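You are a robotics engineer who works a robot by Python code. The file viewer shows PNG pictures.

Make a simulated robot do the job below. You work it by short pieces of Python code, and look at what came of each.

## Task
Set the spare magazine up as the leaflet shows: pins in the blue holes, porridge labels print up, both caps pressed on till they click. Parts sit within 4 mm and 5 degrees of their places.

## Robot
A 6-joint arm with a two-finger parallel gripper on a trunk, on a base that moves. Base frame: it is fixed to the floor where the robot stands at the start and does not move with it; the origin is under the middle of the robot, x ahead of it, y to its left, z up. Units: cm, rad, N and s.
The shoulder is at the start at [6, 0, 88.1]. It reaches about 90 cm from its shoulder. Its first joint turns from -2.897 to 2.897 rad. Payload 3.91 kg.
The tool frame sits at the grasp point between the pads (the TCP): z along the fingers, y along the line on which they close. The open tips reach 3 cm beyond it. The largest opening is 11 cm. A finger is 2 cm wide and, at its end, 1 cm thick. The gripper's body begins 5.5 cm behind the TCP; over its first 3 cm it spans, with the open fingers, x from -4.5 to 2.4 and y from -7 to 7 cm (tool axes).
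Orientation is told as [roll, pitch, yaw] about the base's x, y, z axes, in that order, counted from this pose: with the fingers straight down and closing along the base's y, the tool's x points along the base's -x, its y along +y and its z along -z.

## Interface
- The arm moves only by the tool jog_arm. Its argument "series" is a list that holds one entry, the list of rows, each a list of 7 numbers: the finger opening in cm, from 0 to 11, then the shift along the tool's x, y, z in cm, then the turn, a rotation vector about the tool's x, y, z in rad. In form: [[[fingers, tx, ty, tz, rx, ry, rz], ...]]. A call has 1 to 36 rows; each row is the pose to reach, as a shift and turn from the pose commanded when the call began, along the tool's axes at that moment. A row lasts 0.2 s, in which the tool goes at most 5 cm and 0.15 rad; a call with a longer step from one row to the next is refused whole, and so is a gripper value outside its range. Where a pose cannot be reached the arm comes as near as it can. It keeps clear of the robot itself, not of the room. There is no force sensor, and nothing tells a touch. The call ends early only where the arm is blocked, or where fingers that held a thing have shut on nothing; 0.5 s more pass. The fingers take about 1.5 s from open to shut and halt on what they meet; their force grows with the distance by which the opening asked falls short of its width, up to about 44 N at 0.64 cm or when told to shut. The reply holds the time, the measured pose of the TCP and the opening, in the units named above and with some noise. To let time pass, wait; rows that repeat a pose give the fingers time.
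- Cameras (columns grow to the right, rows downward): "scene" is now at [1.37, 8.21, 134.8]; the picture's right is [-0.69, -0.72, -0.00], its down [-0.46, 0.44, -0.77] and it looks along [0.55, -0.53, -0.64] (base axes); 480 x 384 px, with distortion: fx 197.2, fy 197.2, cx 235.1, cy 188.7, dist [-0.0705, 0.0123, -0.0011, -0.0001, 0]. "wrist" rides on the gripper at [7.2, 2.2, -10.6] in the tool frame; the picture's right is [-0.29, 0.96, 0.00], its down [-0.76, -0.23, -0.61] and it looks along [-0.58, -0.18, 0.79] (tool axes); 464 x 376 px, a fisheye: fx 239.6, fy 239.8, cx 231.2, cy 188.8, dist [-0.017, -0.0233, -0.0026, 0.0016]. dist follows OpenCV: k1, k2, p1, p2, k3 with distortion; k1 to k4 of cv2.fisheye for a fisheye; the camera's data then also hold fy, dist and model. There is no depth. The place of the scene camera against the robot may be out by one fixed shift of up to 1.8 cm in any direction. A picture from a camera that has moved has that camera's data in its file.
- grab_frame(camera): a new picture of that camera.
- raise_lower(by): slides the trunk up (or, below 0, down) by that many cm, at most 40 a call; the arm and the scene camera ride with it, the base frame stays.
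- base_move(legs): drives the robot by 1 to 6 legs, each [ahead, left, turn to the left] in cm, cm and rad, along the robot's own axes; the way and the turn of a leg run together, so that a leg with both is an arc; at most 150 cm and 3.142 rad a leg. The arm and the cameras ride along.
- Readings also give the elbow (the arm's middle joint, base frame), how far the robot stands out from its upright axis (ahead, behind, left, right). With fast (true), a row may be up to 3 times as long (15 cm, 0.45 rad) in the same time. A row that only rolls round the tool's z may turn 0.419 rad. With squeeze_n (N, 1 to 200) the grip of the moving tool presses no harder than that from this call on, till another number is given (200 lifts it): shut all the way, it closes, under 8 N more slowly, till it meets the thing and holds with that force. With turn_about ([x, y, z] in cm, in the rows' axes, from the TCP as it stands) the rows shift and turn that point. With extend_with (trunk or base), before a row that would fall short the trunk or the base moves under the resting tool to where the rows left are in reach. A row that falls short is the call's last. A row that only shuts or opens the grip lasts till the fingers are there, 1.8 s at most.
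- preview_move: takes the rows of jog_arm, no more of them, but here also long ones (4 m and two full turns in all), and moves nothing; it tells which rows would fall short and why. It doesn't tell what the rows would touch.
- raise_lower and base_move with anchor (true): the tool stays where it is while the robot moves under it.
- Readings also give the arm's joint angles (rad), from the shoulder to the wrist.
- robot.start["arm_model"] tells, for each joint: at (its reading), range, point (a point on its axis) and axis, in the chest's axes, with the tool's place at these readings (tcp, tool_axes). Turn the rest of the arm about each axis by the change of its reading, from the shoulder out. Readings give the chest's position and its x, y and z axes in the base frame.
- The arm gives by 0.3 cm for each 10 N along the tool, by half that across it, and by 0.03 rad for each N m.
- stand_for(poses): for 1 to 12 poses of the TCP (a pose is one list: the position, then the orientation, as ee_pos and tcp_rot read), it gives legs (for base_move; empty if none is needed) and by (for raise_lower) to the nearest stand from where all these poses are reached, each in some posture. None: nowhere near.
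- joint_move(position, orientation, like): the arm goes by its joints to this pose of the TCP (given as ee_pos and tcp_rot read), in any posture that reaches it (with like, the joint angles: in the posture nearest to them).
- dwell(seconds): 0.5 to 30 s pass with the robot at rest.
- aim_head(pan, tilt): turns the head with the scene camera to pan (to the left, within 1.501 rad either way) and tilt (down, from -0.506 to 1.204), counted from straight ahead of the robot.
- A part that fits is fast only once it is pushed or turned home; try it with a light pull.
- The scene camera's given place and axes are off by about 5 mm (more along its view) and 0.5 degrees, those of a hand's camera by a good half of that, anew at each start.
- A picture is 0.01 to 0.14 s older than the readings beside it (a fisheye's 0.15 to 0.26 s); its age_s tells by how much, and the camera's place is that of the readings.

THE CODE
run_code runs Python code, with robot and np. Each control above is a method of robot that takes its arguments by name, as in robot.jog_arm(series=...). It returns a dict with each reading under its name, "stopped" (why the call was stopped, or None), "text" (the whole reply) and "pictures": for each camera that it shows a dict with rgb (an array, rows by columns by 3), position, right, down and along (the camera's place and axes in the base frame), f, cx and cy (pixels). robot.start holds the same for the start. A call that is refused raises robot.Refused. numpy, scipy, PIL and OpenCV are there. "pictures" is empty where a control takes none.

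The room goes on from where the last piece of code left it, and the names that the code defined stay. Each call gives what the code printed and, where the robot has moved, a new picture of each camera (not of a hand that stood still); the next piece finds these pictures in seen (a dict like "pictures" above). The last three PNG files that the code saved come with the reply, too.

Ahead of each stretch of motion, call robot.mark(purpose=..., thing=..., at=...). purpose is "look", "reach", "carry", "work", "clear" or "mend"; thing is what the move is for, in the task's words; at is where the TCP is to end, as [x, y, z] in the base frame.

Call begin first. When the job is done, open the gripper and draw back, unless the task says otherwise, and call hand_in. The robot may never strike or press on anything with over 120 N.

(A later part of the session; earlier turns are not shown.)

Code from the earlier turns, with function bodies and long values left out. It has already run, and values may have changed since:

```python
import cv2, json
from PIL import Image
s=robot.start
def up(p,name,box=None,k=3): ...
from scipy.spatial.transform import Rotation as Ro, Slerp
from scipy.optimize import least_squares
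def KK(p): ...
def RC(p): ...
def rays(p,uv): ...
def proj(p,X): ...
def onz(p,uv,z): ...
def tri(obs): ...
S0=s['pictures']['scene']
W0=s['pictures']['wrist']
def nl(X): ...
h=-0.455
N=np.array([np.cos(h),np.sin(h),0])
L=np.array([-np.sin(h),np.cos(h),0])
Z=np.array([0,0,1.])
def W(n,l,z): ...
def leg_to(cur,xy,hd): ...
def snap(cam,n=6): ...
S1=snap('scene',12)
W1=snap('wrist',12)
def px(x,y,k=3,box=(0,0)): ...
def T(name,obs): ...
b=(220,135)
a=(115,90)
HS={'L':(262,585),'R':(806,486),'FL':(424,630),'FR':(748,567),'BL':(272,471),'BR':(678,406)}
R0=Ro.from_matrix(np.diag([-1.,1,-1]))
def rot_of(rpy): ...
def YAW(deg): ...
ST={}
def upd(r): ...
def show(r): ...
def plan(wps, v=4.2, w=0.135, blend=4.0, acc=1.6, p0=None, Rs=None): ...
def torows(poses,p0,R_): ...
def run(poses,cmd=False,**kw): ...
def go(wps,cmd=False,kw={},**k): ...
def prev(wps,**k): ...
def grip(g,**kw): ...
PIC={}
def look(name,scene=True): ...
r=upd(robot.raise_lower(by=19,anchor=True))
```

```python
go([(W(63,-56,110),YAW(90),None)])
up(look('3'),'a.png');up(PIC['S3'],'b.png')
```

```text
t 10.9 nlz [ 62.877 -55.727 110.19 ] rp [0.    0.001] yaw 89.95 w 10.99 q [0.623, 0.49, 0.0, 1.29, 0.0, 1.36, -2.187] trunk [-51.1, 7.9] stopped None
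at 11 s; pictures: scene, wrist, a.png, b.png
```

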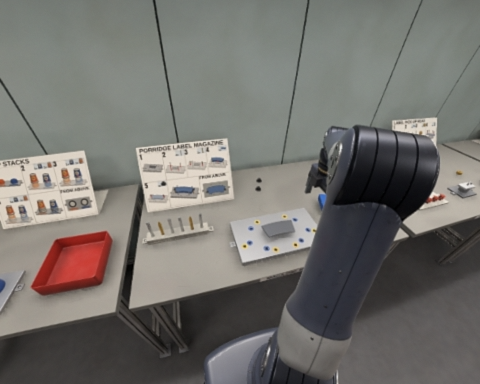

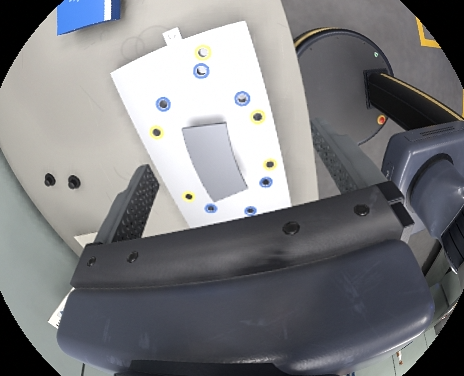

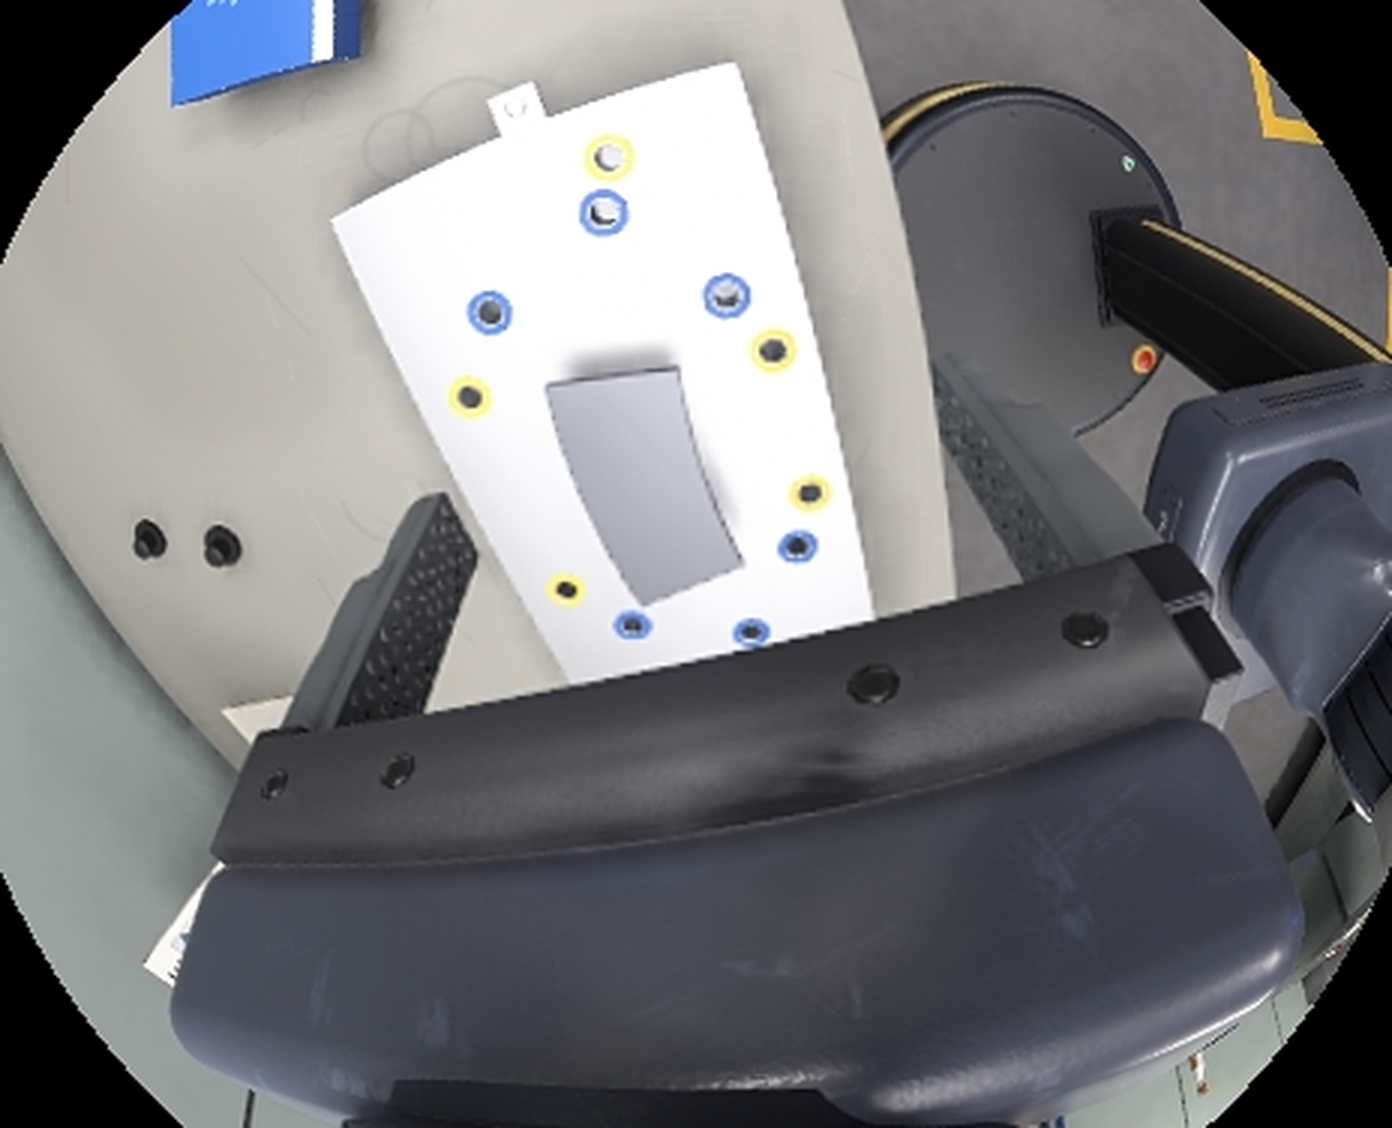

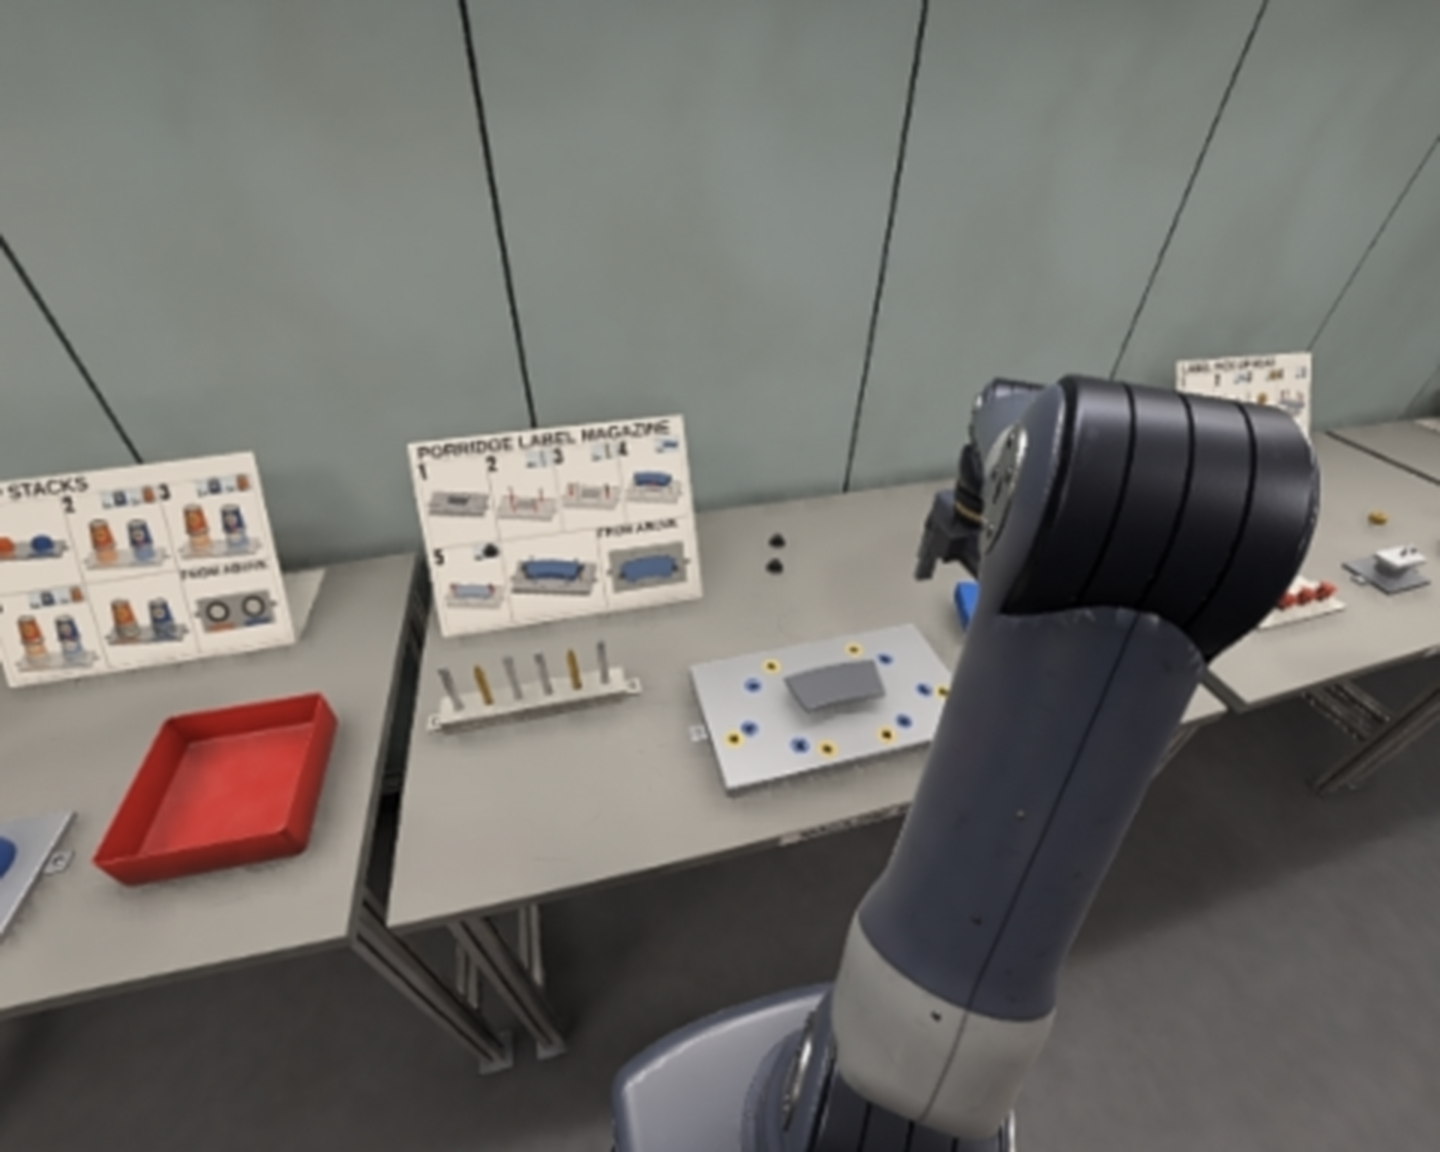

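```python
go([(W(70,-37,106.5),YAW(90),None)])
up(look('4'),'a.png')
go([(W(78,-17,103),YAW(90),5.)])
up(look('5'),'b.png');up(PIC['S5'],'c.png')
for k,w in PIC.items():
    if k[0]=='W': print(k,w['R'].inv().apply(w['position']-w['ee']),(w['R'].inv()*Ro.from_matrix(RC(w))).as_rotvec())
```

```text
t 12.7 nlz [ 70.11  -37.015 106.51 ] rp [-0.    -0.001] yaw 90.18 w 10.99 q [0.188, 0.503, 0.0, 1.386, 0.002, 1.253, -1.759] trunk [-51.1, 7.9] stopped None
t 15.2 nlz [ 77.971 -17.016 103.06 ] rp [ 0.002 -0.003] yaw 89.78 w 5.04 q [-0.206, 0.757, 0.0, 1.087, 0.003, 1.297, -1.36] trunk [-51.1, 7.9] stopped None
W0 [  7.161   2.241 -10.661] [-0.45  -0.607  1.789]
W1 [  7.179   1.966 -10.624] [-0.449 -0.606  1.789]
W3 [  7.274   2.163 -10.483] [-0.449 -0.607  1.79 ]
W4 [  7.113   2.334 -10.627] [-0.453 -0.606  1.788]
W5 [  7.221   2.105 -10.568] [-0.451 -0.606  1.789]
at 15 s; pictures: scene, wrist, a.png, b.png, c.png
```

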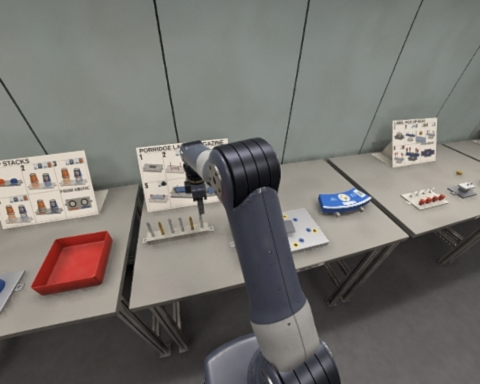

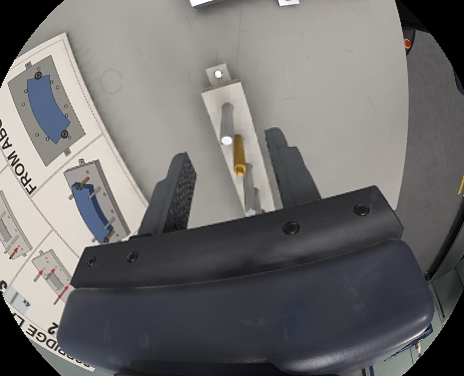

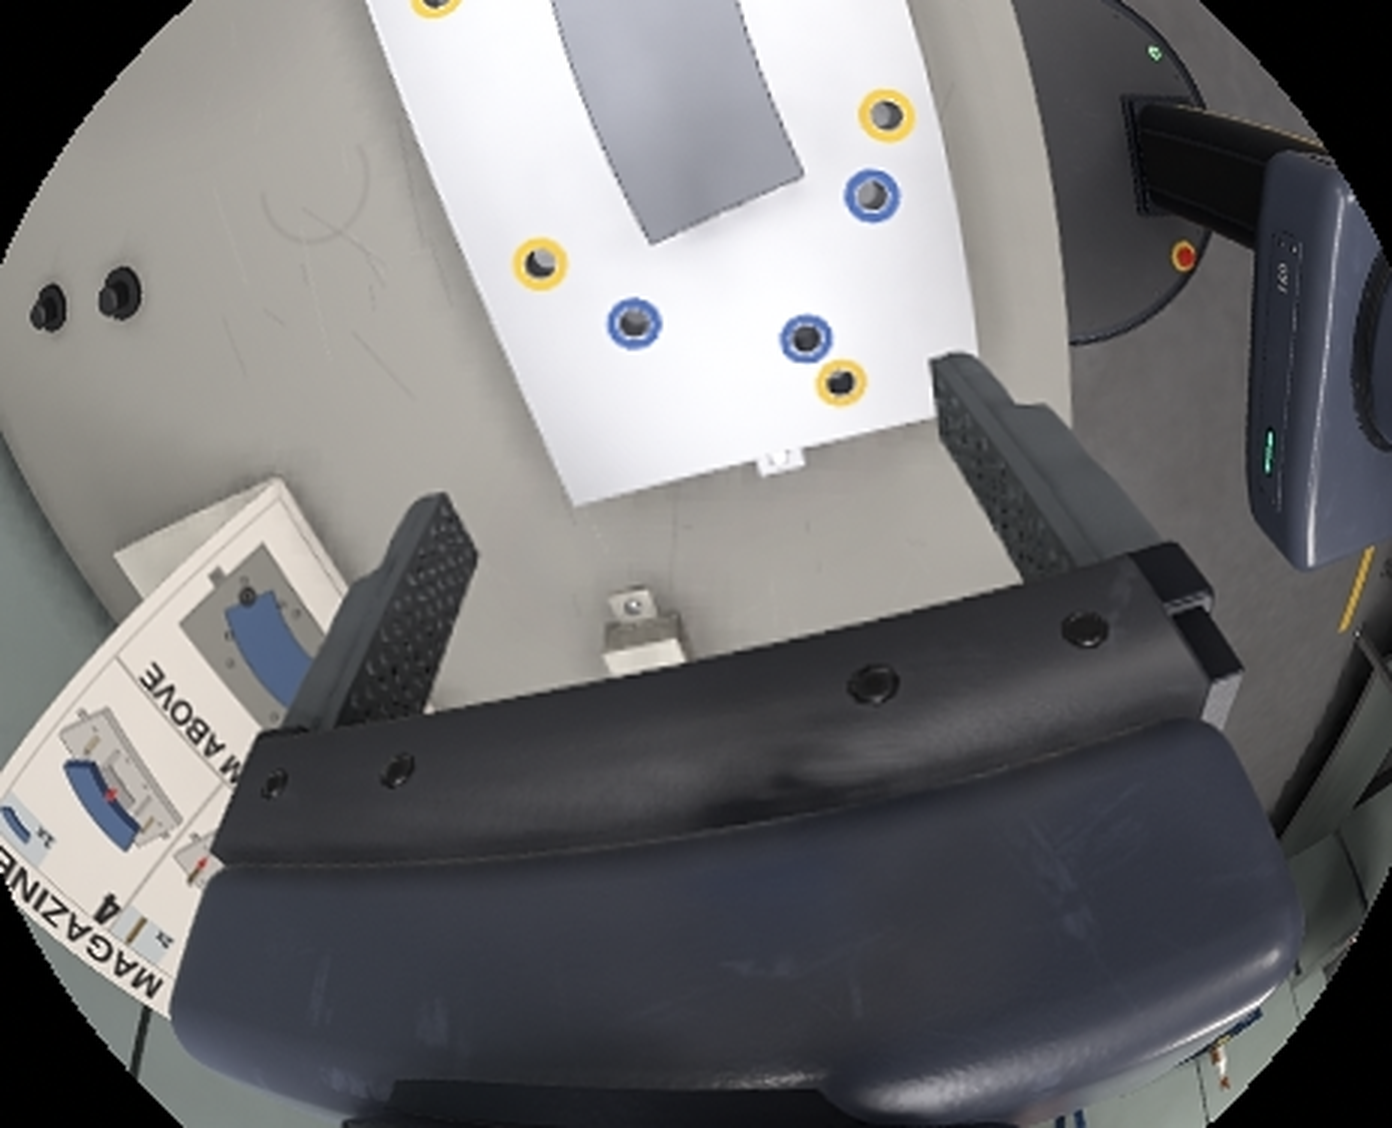

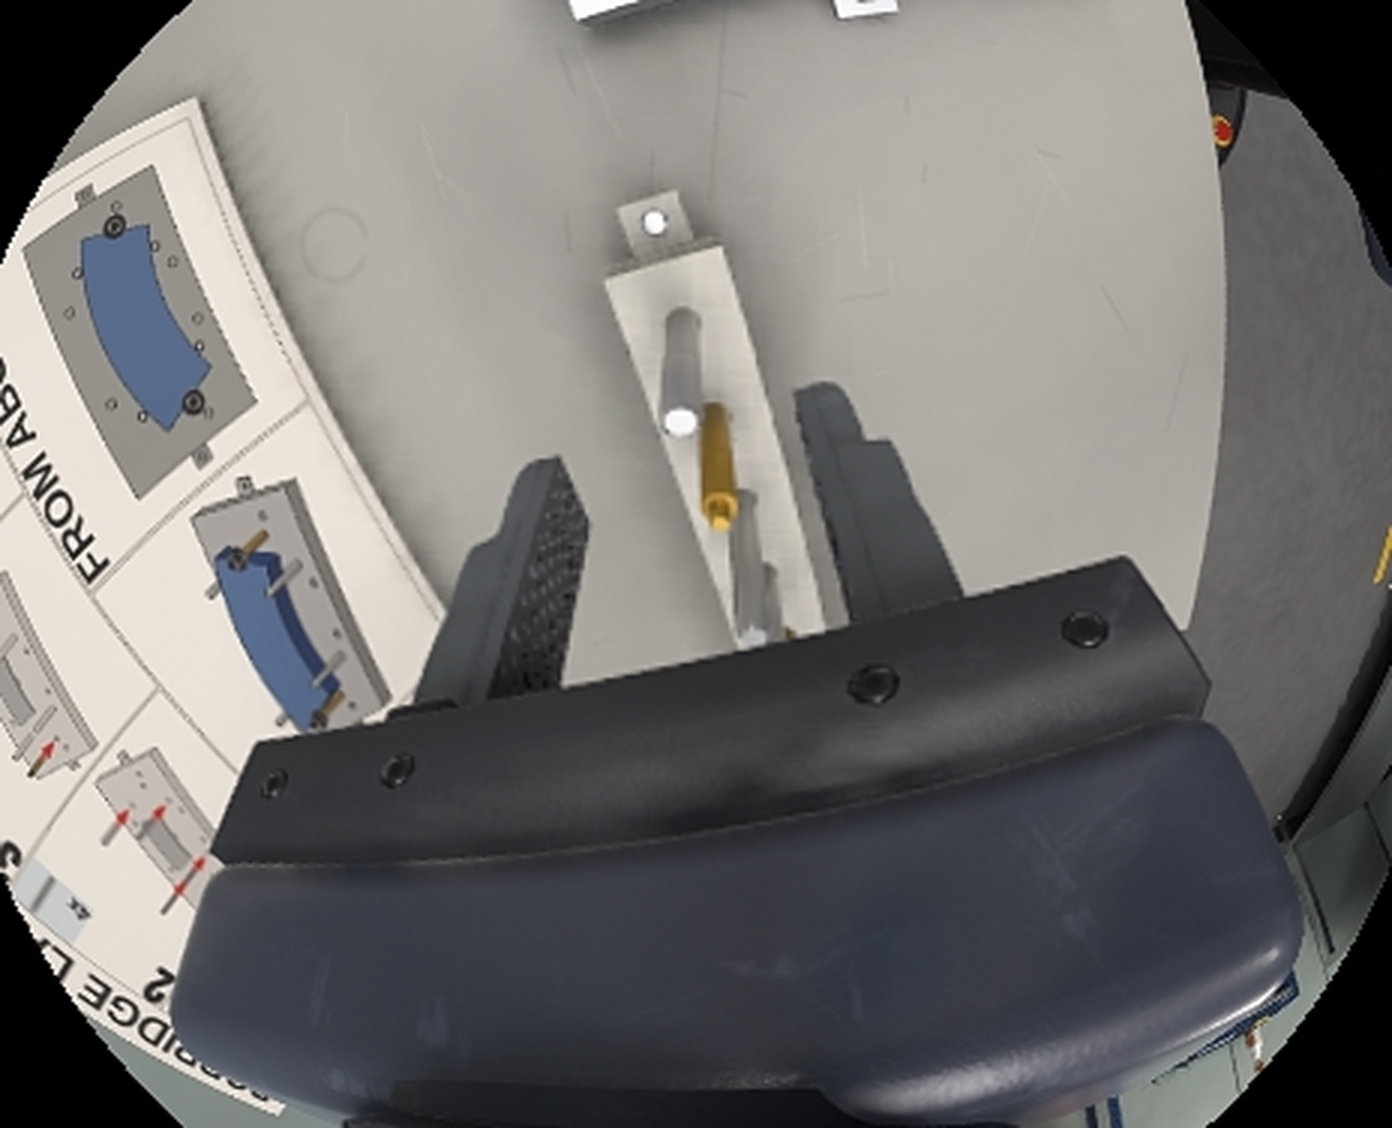

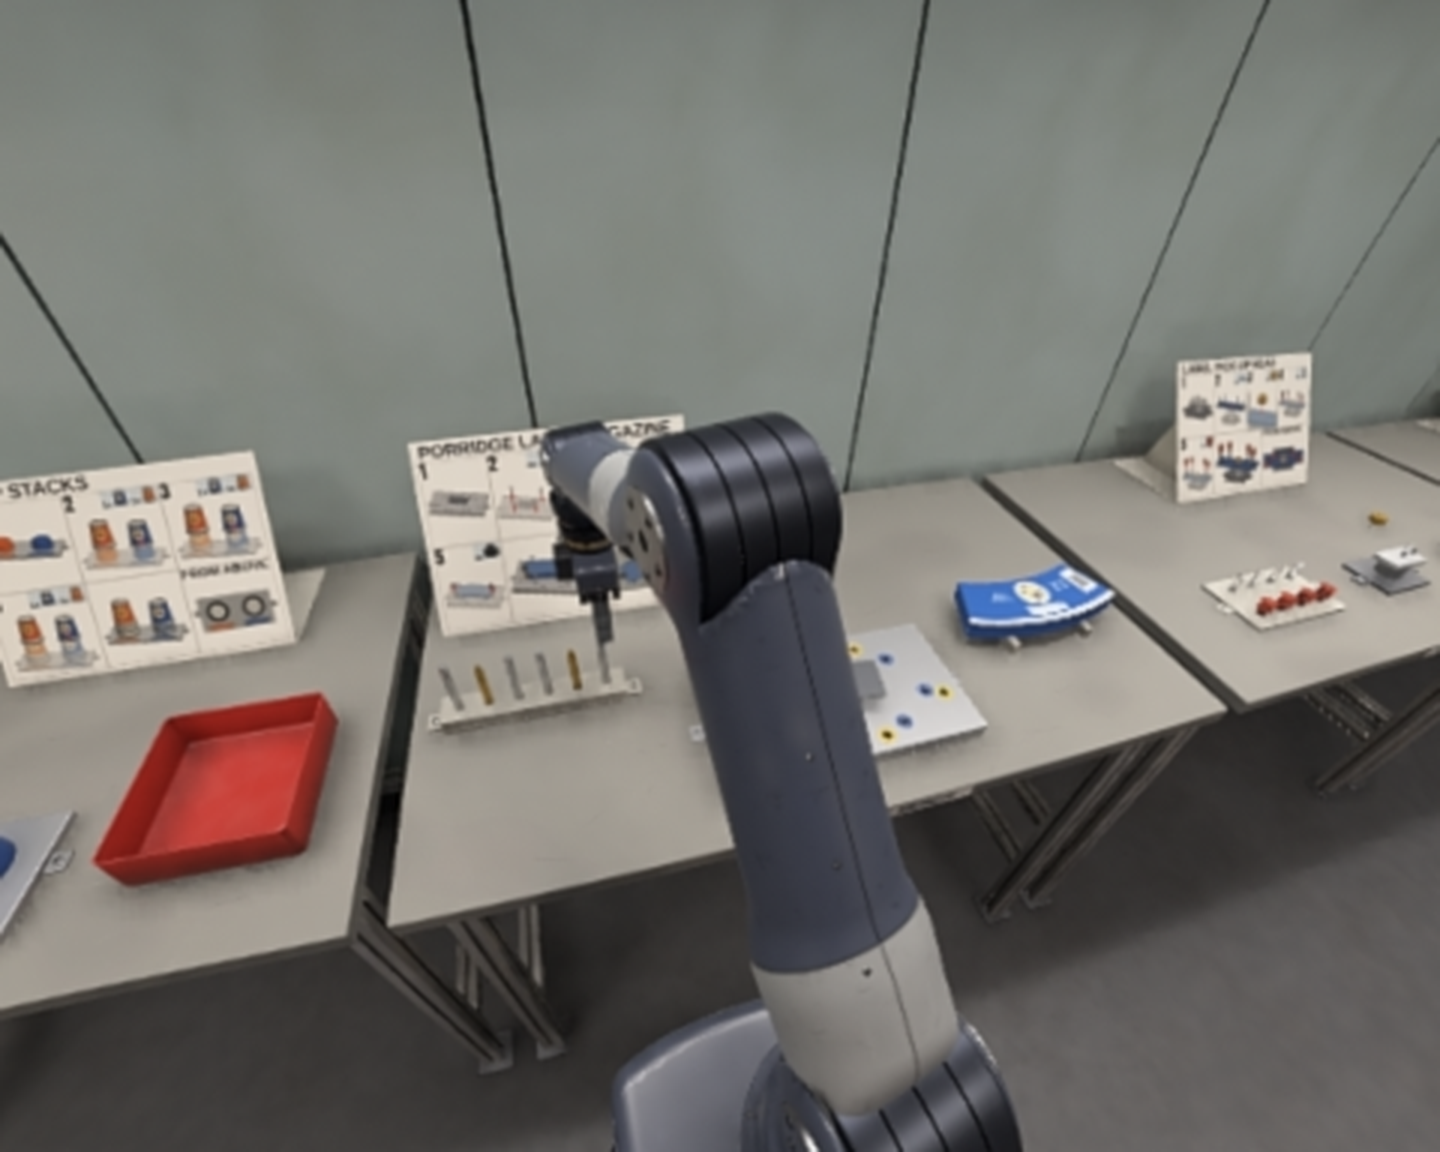

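```python
from scipy.ndimage import map_coordinates, gaussian_filter1d
def samp(p,X,order=3):
    uv=proj(p,X);im=p['rgb'].astype(float)
    return np.stack([map_coordinates(im[...,c],[uv[:,1],uv[:,0]],order=order,mode='nearest') for c in range(3)],-1)
def rect(p,n0,n1,l0,l1,z,k=30):
    ns=np.arange(n1,n0,-1/k);ls=np.arange(l1,l0,-1/k)
    X=ns[:,None,None]*N+ls[None,:,None]*L+z*Z
    return samp(p,X.reshape(-1,3)).reshape(len(ns),len(ls),3).clip(0,255).astype(np.uint8)
def ring(p,X,col,r0=1.1):
    X=np.array(X,float)
    g=np.arange(-1.6,1.61,.08);A,B=np.meshgrid(g,g);m=A**2+B**2<1.6**2
    for it in range(4):
        Q=X+A[m][:,None]*N+B[m][:,None]*L;c=samp(p,Q,1)
        ch=(c[:,2]-c[:,0])*(1 if col=='b' else -1);w=np.clip(ch-25,0,None)
        if w.sum()<1: return None
        X=(Q*w[:,None]).sum(0)/w.sum()
    an=np.linspace(0,2*np.pi,48,endpoint=False);rr=np.arange(r0-.3,r0+.35,.01)
    D=np.cos(an)[:,None]*N+np.sin(an)[:,None]*L
    for it in range(3):
        c=samp(p,(X+D[:,None]*rr[None,:,None]).reshape(-1,3)).reshape(48,-1,3)
        f=c[...,0] if col=='b' else c[...,2]
        d=np.clip(np.gradient(f,axis=1),0,None)**3;re=(d*rr).sum(1)/(d.sum(1)+1e-9)
        o=least_squares(lambda x:x[0]*np.cos(an)+x[1]*np.sin(an)+x[2]-re,[0,0,r0],loss='soft_l1',f_scale=.02)
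        X=X+o.x[0]*N+o.x[1]*L
    return X,o.x[2],np.std(o.fun)
init={'bR':('W3',604,212),'yR':('W3',609,157),'bBR':('W3',490,312),'bFR':('W3',727,295),'yFR':('W3',773,350),'yBR':('W3',470,397),'yFL':('W4',886,116),'bFL':('W4',872,196),'yBL':('W4',540,263),'bBL':('W4',635,323),'bL':('W4',806,338),'yL':('W4',841,382)}
H0={k:onz(PIC[v[0]],px(v[1],v[2]),88.3)[0] for k,v in init.items()}
vis={'W0':'bR yR bFR yFR bBR bL yL','W1':'bR yR yFL bFL bL yL','W3':'bR yR bBR bFR yFR yBR yFL bFL yBL bBL','W4':'yFL bFL yBL bBL bL yL','S1':'bR yR bFR yFR yFL bFL yBL bBL bL yL','S2':' '.join(init)}
OBS=[]
for pn,v in vis.items():
    for k in v.split():
        X=H0[k]+(W(1.5,.6,0) if pn[0]=='S' else 0)
        o=ring(PIC[pn],X,k[0]);print(pn,k,nl(o[0])[0],round(o[1],2),round(o[2],3))
        OBS.append((pn,k,proj(PIC[pn],o[0])[0]))
up(PIC['W5'],'a.png',(190,50,290,225),7);up(PIC['W4'],'b.png',(0,70,60,130),14)
Image.fromarray(rect(PIC['W3'],55,82,-68,-26,88.3)).save('c.png')
```

```text
W0 bR [ 66.269 -59.998  88.3  ] 1.17 0.049
W0 yR [ 65.017 -62.459  88.3  ] 0.9 0.097
W0 bFR [ 62.117 -54.468  88.3  ] 1.13 0.042
W0 yFR [ 60.534 -50.902  88.3  ] 1.01 0.078
W0 bBR [ 73.074 -57.463  88.3  ] 1.11 0.05
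W0 bL [ 66.231 -34.024  88.3  ] 1.16 0.053
W0 yL [ 65.047 -31.489  88.3  ] 1.08 0.105
W1 bR [ 65.741 -59.823  88.3  ] 1.14 0.033
W1 yR [ 64.833 -62.201  88.3  ] 1.11 0.073
W1 yFL [ 60.482 -42.561  88.3  ] 1.08 0.079
W1 bFL [ 61.684 -39.537  88.3  ] 1.14 0.04
W1 bL [ 65.759 -34.073  88.3  ] 1.15 0.045
W1 yL [ 64.571 -31.25   88.3  ] 1.04 0.114
W3 bR [ 66.088 -59.384  88.3  ] 1.12 0.022
W3 yR [ 65.032 -61.758  88.3  ] 1.12 0.015
W3 bBR [ 72.857 -56.704  88.3  ] 1.13 0.015
W3 bFR [ 62.013 -53.881  88.3  ] 1.11 0.025
W3 yFR [ 60.63  -50.639  88.3  ] 1.12 0.016
W3 yBR [ 75.695 -52.956  88.3  ] 1.17 0.022
W3 yFL [ 60.67  -42.293  88.3  ] 1.14 0.019
W3 bFL [ 62.04  -39.059  88.3  ] 1.12 0.032
W3 yBL [ 75.709 -40.076  88.3  ] 1.14 0.056
W3 bBL [ 72.896 -36.188  88.3  ] 1.15 0.042
W4 yFL [ 60.631 -41.902  88.3  ] 1.14 0.011
W4 bFL [ 62.017 -38.665  88.3  ] 1.14 0.013
W4 yBL [ 75.659 -39.594  88.3  ] 1.14 0.01
W4 bBL [ 72.834 -35.833  88.3  ] 1.13 0.023
W4 bL [ 66.091 -33.169  88.3  ] 1.12 0.019
W4 yL [ 65.035 -30.779  88.3  ] 1.14 0.015
S1 bR [ 67.314 -59.286  88.3  ] 1.07 0.077
S1 yR [ 66.307 -61.685  88.3  ] 0.9 0.021
S1 bFR [ 63.13  -53.812  88.3  ] 1.06 0.064
S1 yFR [ 61.67  -50.375  88.3  ] 0.9 0.024
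S1 yFL [ 61.603 -42.035  88.3  ] 0.92 0.024
S1 bFL [ 63.214 -38.706  88.3  ] 1.06 0.035
S1 yBL [ 77.112 -39.548  88.3  ] 0.88 0.016
S1 bBL [ 74.358 -35.778  88.3  ] 1.06 0.046
S1 bL [ 67.377 -33.126  88.3  ] 1.09 0.039
S1 yL [ 66.204 -30.567  88.3  ] 0.9 0.02
S2 bR [ 67.148 -58.824  88.3  ] 1.05 0.047
S2 yR [ 66.037 -61.274  88.3  ] 0.91 0.03
S2 bBR [ 73.883 -56.094  88.3  ] 1.02 0.028
S2 bFR [ 62.977 -53.371  88.3  ] 1.04 0.025
S2 yFR [ 61.485 -50.148  88.3  ] 0.92 0.018
S2 yBR [ 76.713 -52.355  88.3  ] 0.91 0.014
S2 yFL [ 61.415 -41.842  88.3  ] 0.97 0.032
S2 bFL [ 62.898 -38.448  88.3  ] 1.06 0.044
S2 yBL [ 76.782 -39.233  88.3  ] 0.89 0.009
S2 bBL [ 74.101 -35.461  88.3  ] 1.09 0.041
S2 bL [ 67.112 -32.798  88.3  ] 1.07 0.03
S2 yL [ 65.955 -30.269  88.3  ] 0.92 0.022
at 15 s; pictures: a.png, b.png, c.png
```

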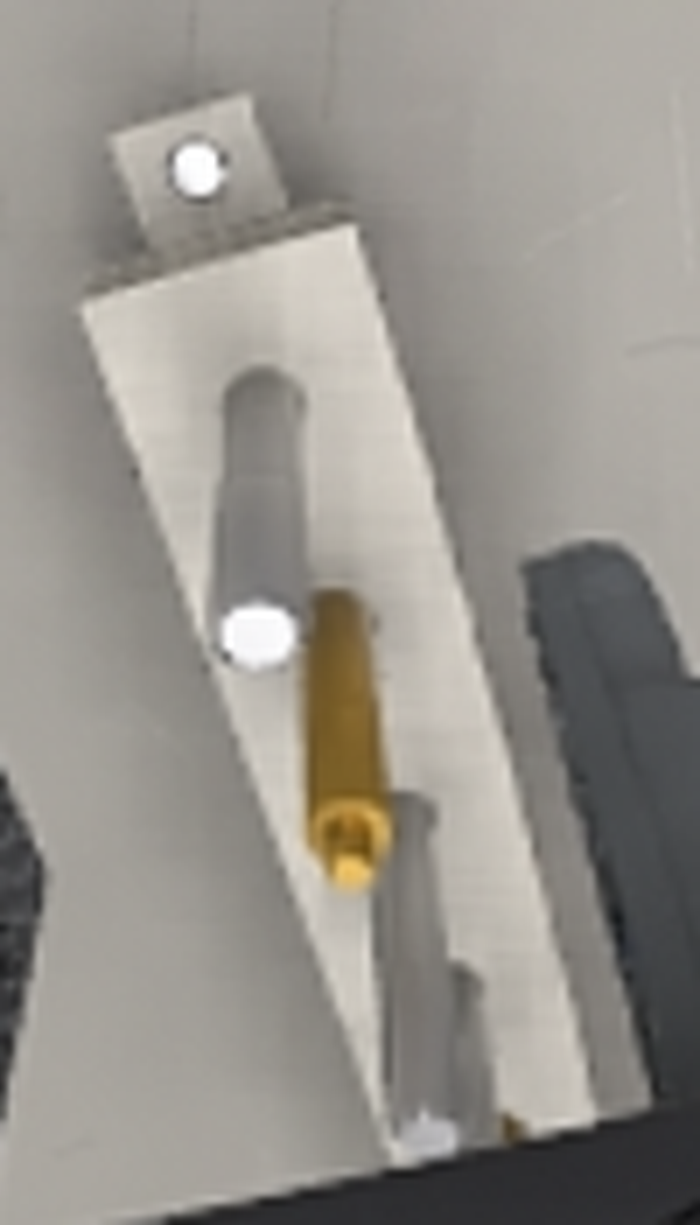

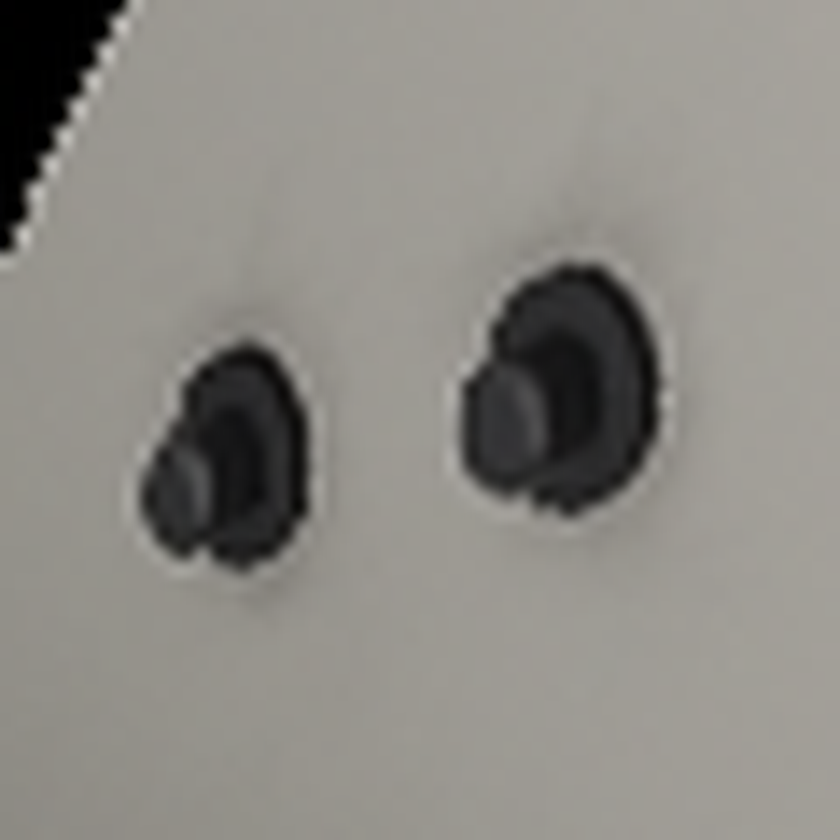

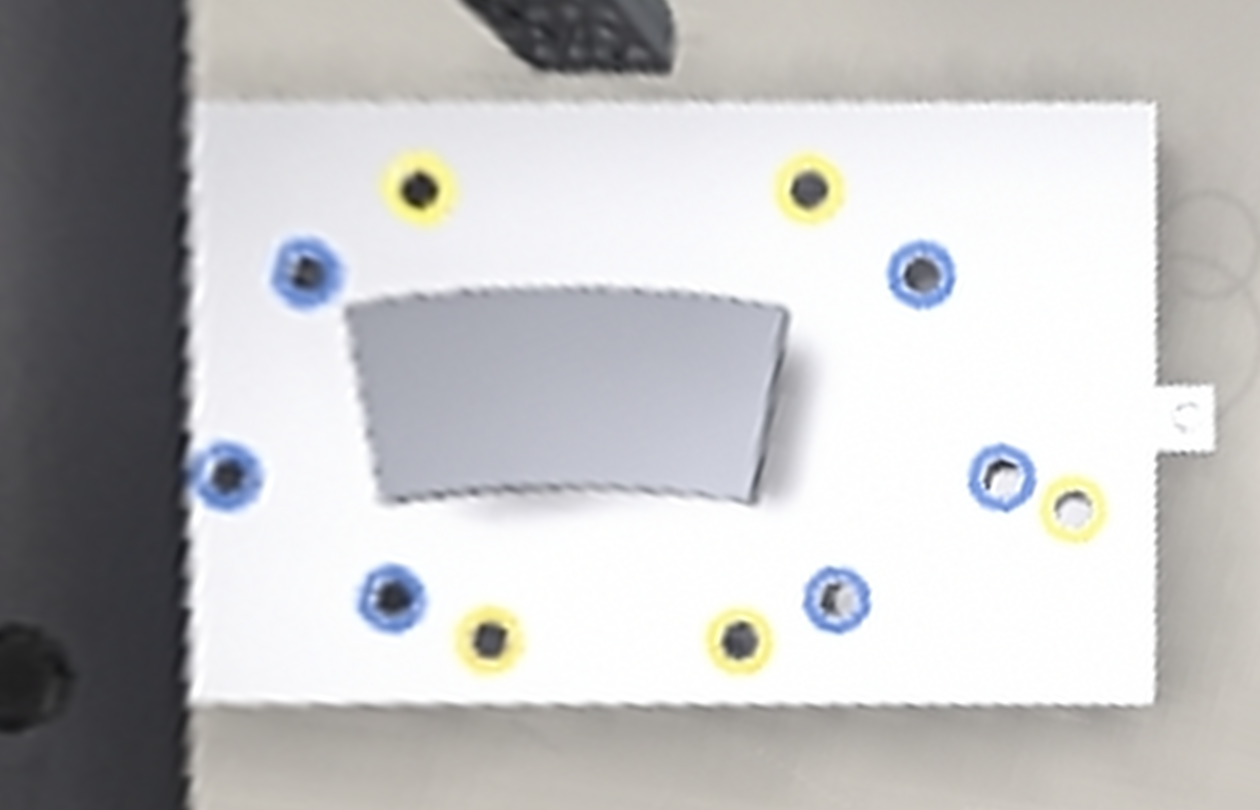

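```python
def tiles(items,name,r=12,k=14,cols=4):
    T_=[]
    for p,(u,v) in items:
        u0,v0=int(round(u))-r,int(round(v))-r
        im=np.pad(p['rgb'],((40,40),(40,40),(0,0)))[v0+40:v0+40+2*r,u0+40:u0+40+2*r].astype(float)
        im=((im-im.min())/(im.max()-im.min()+1e-6))**.75*255
        im=np.array(Image.fromarray(im.astype(np.uint8)).resize((2*r*k,2*r*k),Image.BICUBIC))
        c=(int(round((u-u0+.5)*k-.5)),int(round((v-v0+.5)*k-.5)));cv2.drawMarker(im,c,(255,0,0),cv2.MARKER_CROSS,14,1)
        T_.append(im)
    while len(T_)%cols: T_.append(T_[0]*0)
    Image.fromarray(np.vstack([np.hstack(T_[i:i+cols]) for i in range(0,len(T_),cols)])).save(name)
SC=[px(274,782),px(397,771),px(873,684),px(1085,629)]
FT=[('W4',px(443,492)),('W4',px(930,361)),('W5',px(558,456)),('W5',px(794,391))]
tiles([(PIC['W5'],q) for q in SC]+[(PIC[a],q) for a,q in FT]+[(PIC['W4'],px(479,553)),(PIC['W5'],px(590,523)),(PIC['W4'],px(633,606)),(PIC['W5'],px(654,222))],'a.png')
```

```text
at 15 s; pictures: a.png
```

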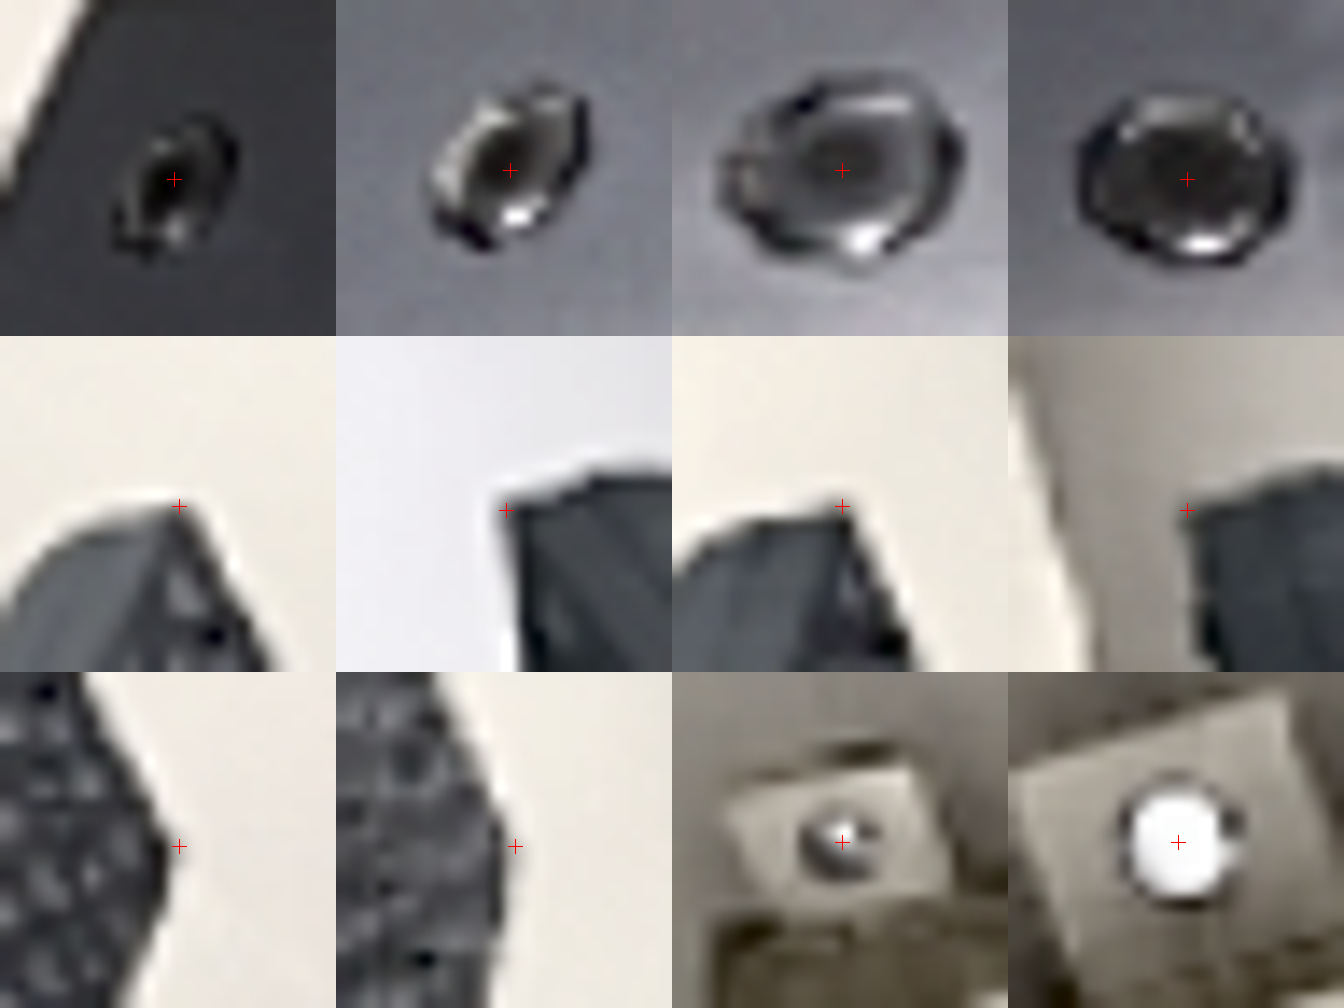

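```python
CM=np.array([7.19,2.19,-10.59]);CR=Ro.from_rotvec([-0.4504,-0.6064,1.789])
def toolpose(p):
    R=Ro.from_matrix(RC(p))*CR.inv();return p['position']-R.apply(CM),R
def setcam(p,pos,R):
    q=dict(p);M=R.as_matrix();q['position']=pos;q['right'],q['down'],q['along']=M.T;return q
def corr(p,c,e=np.zeros(6)):
    if p['model']=='fisheye':
        t,R=toolpose(p);R=Ro.from_rotvec(e[3:])*R
        return setcam(p,t+e[:3]+R.apply(CM+c[:3]),R*Ro.from_rotvec(c[3:6])*CR)
    R=Ro.from_matrix(RC(p));return setcam(p,p['position']+R.apply(c[6:9])+e[:3],Ro.from_rotvec(e[3:])*R*Ro.from_rotvec(c[9:12]))
def toolcam(c,p=None): return setcam(W0 if p is None else p,CM+c[:3],Ro.from_rotvec(c[3:6])*CR)
OB=[(a,k,uv,(0.2 if a in('W3','W4') else .3 if k[0]=='b' or a[0]=='S' else .6)) for a,k,uv in OBS if not(k=='yL' and a!='W4')]
OB+=[('W4','screw',px(632,606),.4),('W5','screw',px(654,222),.4),('W5','top5',px(259,636,7,(190,50)),.3),('S1','top5',px(711,757,9,(115,90)),.5),('S1','screw',px(830,947,9,(115,90)),.5),('W5','top3',px(430,1138,7,(190,50)),.6),('S1','top3',px(490,790,9,(115,90)),.6),
 ('W4','cBL',px(576,506),.5),('W5','cBL',px(578,21),.6),('W3','cBR',px(331,219),.5),('W3','cFR',px(737,62),.5),('W0','cFR',px(135,493),.5),('W1','cFR',px(839,484),.5),('W0','cBR',px(195,682),.7)]
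FO=[(px(444,492),1,-5.5),(px(930,360),1,5.5),(px(559,456),1,-2.52),(px(794,391),1,2.52),(px(478,553),-1,-5.5),(px(589,522),-1,-2.52)]
def BA(OB,sp=.05,sr=.001,verbose=True):
    pns=sorted({o[0] for o in OB});ks=sorted({o[1] for o in OB})
    X0=np.array([H0[k] if k in H0 else tri([(PIC[o[0]],o[2]) for o in OB if o[1]==k])[0] for k in ks])
    idx={pn:[o for o in OB if o[0]==pn] for pn in pns};pl=[i for i,k in enumerate(ks) if k in H0 or k in('cBL','cBR','cFR','cFL')]
    def un(x): return x[:12],x[12:19],x[19:19+6*len(pns)].reshape(-1,6),x[19+6*len(pns):].reshape(-1,3)
    def f(x,det=False):
        c,g,E,X=un(x);res=[c[:3]/.25,c[3:6]/.005,c[6:9]/1.2,c[9:12]/.009,E[:,:3].ravel()/sp,E[:,3:].ravel()/sr,(X[pl,2]-g[0])/.02]
        for i,pn in enumerate(pns):
            o=idx[pn];d=proj(corr(PIC[pn],c,E[i]),X[[ks.index(a[1]) for a in o]])-np.array([a[2] for a in o])
            res.append((d/np.array([a[3] for a in o])[:,None]).ravel())
            if det: print(pn,'rms',np.sqrt((d**2).mean()).round(2),'E',nl(E[i,:3])[0],E[i,3:]*1e3)
        tc=toolcam(c)
        d1=proj(tc,[[g[1],-g[3],g[2]],[g[1],-g[4],g[2]],[g[1],g[4],g[2]],[g[1],g[3],g[2]]])-np.array(SC)
        d2=proj(tc,[[g[5]*a[1],a[2],g[6]] for a in FO])-np.array([a[0] for a in FO])
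        if det: print('screws',d1.ravel(),'tips',d2.ravel())
        res+=[d1.ravel()/.5,d2.ravel()/.6,[(g[1]-2.4)/.3,(g[6]-3)/.1]]
        return np.concatenate(res)
    x0=np.r_[np.zeros(12),[88.3,2.4,-6.5,5,2.5,.8,3],np.zeros(6*len(pns)),X0.ravel()]
    o=least_squares(f,x0,loss='soft_l1',f_scale=2,x_scale='jac');c,g,E,X=un(o.x)
    sd=np.sqrt(np.diag(np.linalg.inv(o.jac.T@o.jac)))
    if verbose:
        f(o.x,True);print('cost',o.cost,'c',c[:3],c[3:6]*1e3,c[6:9],c[9:]*1e3,'g',g,'sd',sd[:3],sd[3:6]*1e3,sd[12])
        for k,x in zip(ks,X): print(k,nl(x)[0],end='; ')
        print()
    return c,dict(zip(ks,X)),dict(zip(pns,E))
for sp in(.01,.1): CAL,PT,EE=BA(OB,sp,sp/100)
for k in('W1','W3','W4','W5'): print(k,nl(toolpose(PIC[k])[0]),nl(PIC[k]['ee']))
```

```text
S1 rms 0.22 E [-0.001 -0.    -0.001] [ 0.007  0.007 -0.004]
S2 rms 0.16 E [0.001 0.    0.001] [-0.008 -0.007  0.003]
W0 rms 0.55 E [-0.005  0.004 -0.006] [ 0.034  0.015 -0.004]
W1 rms 0.37 E [-0.001  0.    -0.001] [-0.001  0.007  0.006]
W3 rms 0.34 E [0.019 0.021 0.016] [ 0.036 -0.051 -0.004]
W4 rms 0.33 E [ 0.056 -0.146 -0.005] [-0.038  0.022 -0.001]
W5 rms 0.43 E [-0.002  0.004 -0.   ] [ 0.007  0.    -0.001]
screws [-0.28   1.022  0.243  0.019  0.111 -0.182 -0.293 -0.355] tips [ 0.526  0.079 -0.925  0.33   1.108 -0.109 -1.273  0.699  0.506  0.394  1.146  0.401]
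cost 99.52266909972991 c [-0.11   0.015 -0.048] [-8.485  4.825 -3.907] [-0.221  1.386  0.121] [ 3.882 13.491 -2.521] g [88.102  2.338 -6.405  4.475  2.451  0.92   2.997] sd [0.054 0.04  0.105] [0.988 1.854 0.957] 0.13122779005451726
bBL [ 72.613 -35.973  88.098]; bBR [ 72.607 -56.664  88.106]; bFL [ 61.723 -38.847  88.096]; bFR [ 61.724 -53.848  88.109]; bL [ 65.841 -33.308  88.116]; bR [ 65.84  -59.358  88.102]; cBL [ 78.271 -28.326  88.106]; cBR [ 78.333 -64.463  88.103]; cFR [ 58.225 -64.434  88.102]; screw [ 78.336 -20.089  86.29 ]; top3 [78.477 -7.979 96.117]; top5 [ 78.46  -16.17   96.155]; yBL [ 75.47  -39.757  88.093]; yBR [ 75.423 -52.895  88.101]; yFL [ 60.327 -42.126  88.093]; yFR [ 60.31  -50.568  88.096]; yL [ 64.756 -30.876  88.102]; yR [ 64.787 -61.757  88.103]; 
S1 rms 0.16 E [-0.015  0.004 -0.016] [ 0.147  0.114 -0.038]
S2 rms 0.15 E [ 0.013 -0.005  0.009] [-0.211 -0.046 -0.015]
W0 rms 0.39 E [-0.107  0.122 -0.056] [0.499 0.274 0.129]
W1 rms 0.33 E [0.077 0.131 0.02 ] [ 0.057 -0.288  0.184]
W3 rms 0.1 E [ 0.079 -0.014  0.068] [-0.015 -0.427  0.089]
W4 rms 0.1 E [ 0.058 -0.344  0.015] [-0.311  0.209 -0.23 ]
W5 rms 0.12 E [-0.04  -0.001 -0.039] [ 0.039  0.016 -0.058]
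screws [-0.257  0.529  0.151 -0.336  0.114 -0.046 -0.165 -0.018] tips [-0.128 -0.064 -0.255  0.156  0.66  -0.256 -1.064  0.52  -0.2    0.093  0.658  0.109]
cost 29.282983094997014 c [-0.158  0.05   0.073] [-4.761  2.657 -4.388] [0.153 0.973 0.398] [-0.889  8.986 -3.131] g [88.148  2.244 -6.264  4.513  2.474  0.908  2.982] sd [0.053 0.039 0.106] [1.673 2.676 1.739] 0.15704896002464389
bBL [ 72.677 -36.063  88.151]; bBR [ 72.732 -56.583  88.15 ]; bFL [ 61.832 -38.937  88.149]; bFR [ 61.861 -53.788  88.152]; bL [ 65.912 -33.427  88.153]; bR [ 65.973 -59.285  88.145]; cBL [ 78.295 -28.304  88.148]; cBR [ 78.458 -64.366  88.149]; cFR [ 58.372 -64.359  88.147]; screw [ 78.395 -20.013  86.138]; top3 [78.427 -8.108 96.225]; top5 [ 78.408 -16.207  96.278]; yBL [ 75.523 -39.844  88.14 ]; yBR [ 75.554 -52.813  88.148]; yFL [ 60.454 -42.191  88.151]; yFR [ 60.452 -50.525  88.143]; yL [ 64.839 -31.029  88.148]; yR [ 64.926 -61.676  88.148]; 
W1 [[ 42.885 -69.126 113.186]] [[ 42.884 -68.904 113.16 ]]
W3 [[ 62.928 -55.824 110.08 ]] [[ 62.877 -55.727 110.19 ]]
W4 [[ 69.94  -36.92  106.555]] [[ 70.11  -37.015 106.51 ]]
W5 [[ 78.052 -17.046 103.038]] [[ 77.971 -17.016 103.06 ]]
at 15 s; pictures: none, as the robot has not moved
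```

```python
for k,p in PIC.items(): print(k,p['age_s'],nl(p['position'])[0],p['along'],p.get('sd'))
w=snap('wrist',5);print(w['age_s'],w['position']-PIC['W5']['position'])
def shift(a,b,box):
    f=lambda p:cv2.cvtColor(p['rgb'][box[1]:box[3],box[0]:box[2]],cv2.COLOR_RGB2GRAY).astype(np.float32)
    M=np.eye(2,3,dtype=np.float32);cv2.findTransformECC(f(a),f(b),M,cv2.MOTION_TRANSLATION);return M[:,2]
print(shift(PIC['W5'],w,(195,55,255,190)),shift(PIC['W5'],seen['wrist'],(195,55,255,190)))
for k in('S3','S4','S5'): print(k,shift(PIC['S2'],PIC[k],(10,150,125,300)),proj(PIC[k],W(80,25,90))-proj(PIC['S2'],W(80,25,90)))
print(ST['r']['text'])
```

```text
W0 0.192 [ 32.002 -27.048 123.86 ] [ 0.581 -0.176 -0.794] None
W1 0.197 [ 35.718 -66.978 123.8  ] [ 0.446 -0.41  -0.796] [0. 0. 0.]
S0 0.026 [ -2.377   7.977 134.8  ] [ 0.555 -0.529 -0.642] None
S1 0.031 [ 22.653 -15.947 134.98 ] [ 0.595 -0.501 -0.629] [0. 0. 0.]
S2 0.042 [ 22.653 -15.947 153.96 ] [ 0.595 -0.501 -0.629] [0. 0. 0.]
W3 0.183 [ 60.708 -62.99  120.68 ] [ 0.415  0.443 -0.795] [0. 0. 0.]
S3 0.05 [ 22.711 -15.908 153.95 ] [ 0.594 -0.501 -0.629] [0. 0. 0.]
W4 0.208 [ 67.798 -44.147 117.13 ] [ 0.412  0.45  -0.793] [0. 0. 0.]
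S4 0.041 [ 22.748 -15.845 153.94 ] [ 0.594 -0.501 -0.629] [0. 0. 0.]
W5 0.195 [ 75.86  -24.261 113.61 ] [ 0.415  0.447 -0.792] [0. 0. 0.]
S5 0.029 [ 22.793 -15.779 153.93 ] [ 0.594 -0.501 -0.629] [0. 0. 0.]
0.195 [0. 0. 0.]
[-0.002  0.005] [ 0.001 -0.011]
S3 [-0.065 -0.091] [[-0.025 -0.012]]
S4 [-0.039 -0.148] [[-0.015 -0.046]]
S5 [ 0.001 -0.2  ] [[ 0.052 -0.088]]
time_s: 15.2
ee_pos: [62.56, -49.55, 103.06]
tcp_rot: [0.002, -0.003, 1.112]
grip_width: 5.04
joint angles: [-0.206, 0.757, 0.0, 1.087, 0.003, 1.297, -1.36]
elbow: [31.82, -42.3, 135.61]
joints allow a turn about the tool's z of: [4.363, -1.571]
trunk travel left (down, up): [-51.1, 7.9]
robot x, y, heading: [4.5, -33.82, -0.452]
stands out: [64.9, 29.6, 29.6, 29.6]
chest position: [4.4, -33.96, 107.12]
chest axes: [[0.9003, -0.4352, -0.001], [0.4352, 0.9003, -0.0007], [0.0012, 0.0002, 1.0]]
head pan, tilt: [-0.25, 0.681]
at 15 s; pictures: none, as the robot has not moved
```

```python
def upd(r):
    if 'ee_pos' in r:
        ST['pm']=np.array(r['ee_pos'],float);ST['Rm']=rot_of(r['tcp_rot']);ST['w']=r['grip_width'];ST['r']=r
        ST['p'],ST['R']=toolpose(robot.grab_frame(camera='wrist')['pictures']['wrist'])
    return r
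def show(r):
    e=(Ro.from_euler('z',-h)*ST['R']*R0.inv()).as_euler('zyx')
    print('t',r.get('time_s'),'nlz',nl(ST['p'])[0],'ee-',nl(ST['pm']-ST['p'])[0],'tilt',nl(ST['R'].apply([0,0,1]))[0,:2],'yaw',round(np.degrees(e[0]),2),'w',ST['w'],'trunk',r['trunk travel left (down, up)'][1],'stopped',r['stopped'])
upd(ST['r'])
def soft(ps):
    # gentle tail: the last step is split so the arm has settled when the picture is taken
    (p0,R_,g0),(p1,R1,g1)=ps[-2],ps[-1]
    return ps[:-1]+[(p1+(p0-p1)*.04,R1,g1),ps[-1]]
def go(wps,cmd=False,kw={},tail=True,**k):
    if cmd: k.update(p0=ST['cp'],Rs=ST['cR'])
    ps=plan(wps,**k);return run(soft(ps) if tail else ps,cmd,**kw)
c5=corr(PIC['W5'],CAL)
print(nl(onz(c5,[px(264,402,7,(190,50))],88.1)),nl(onz(c5,[px(259,636,7,(190,50))],96.25)))
go([(W(78.42,-16.2,95.0),YAW(90),2.6)],v=2.5)
up(look('6'),'a.png',(150,30,330,230),6)
```

```text
[[ 78.403 -16.368  88.1  ]] [[ 78.459 -16.174  96.25 ]]
t 16.9 nlz [ 78.409 -16.433  95.004] ee- [-0.138  0.054  0.086] tilt [ 0.002 -0.003] yaw 90.23 w 2.57 trunk 7.9 stopped None
at 17 s; pictures: scene, wrist, a.png
```

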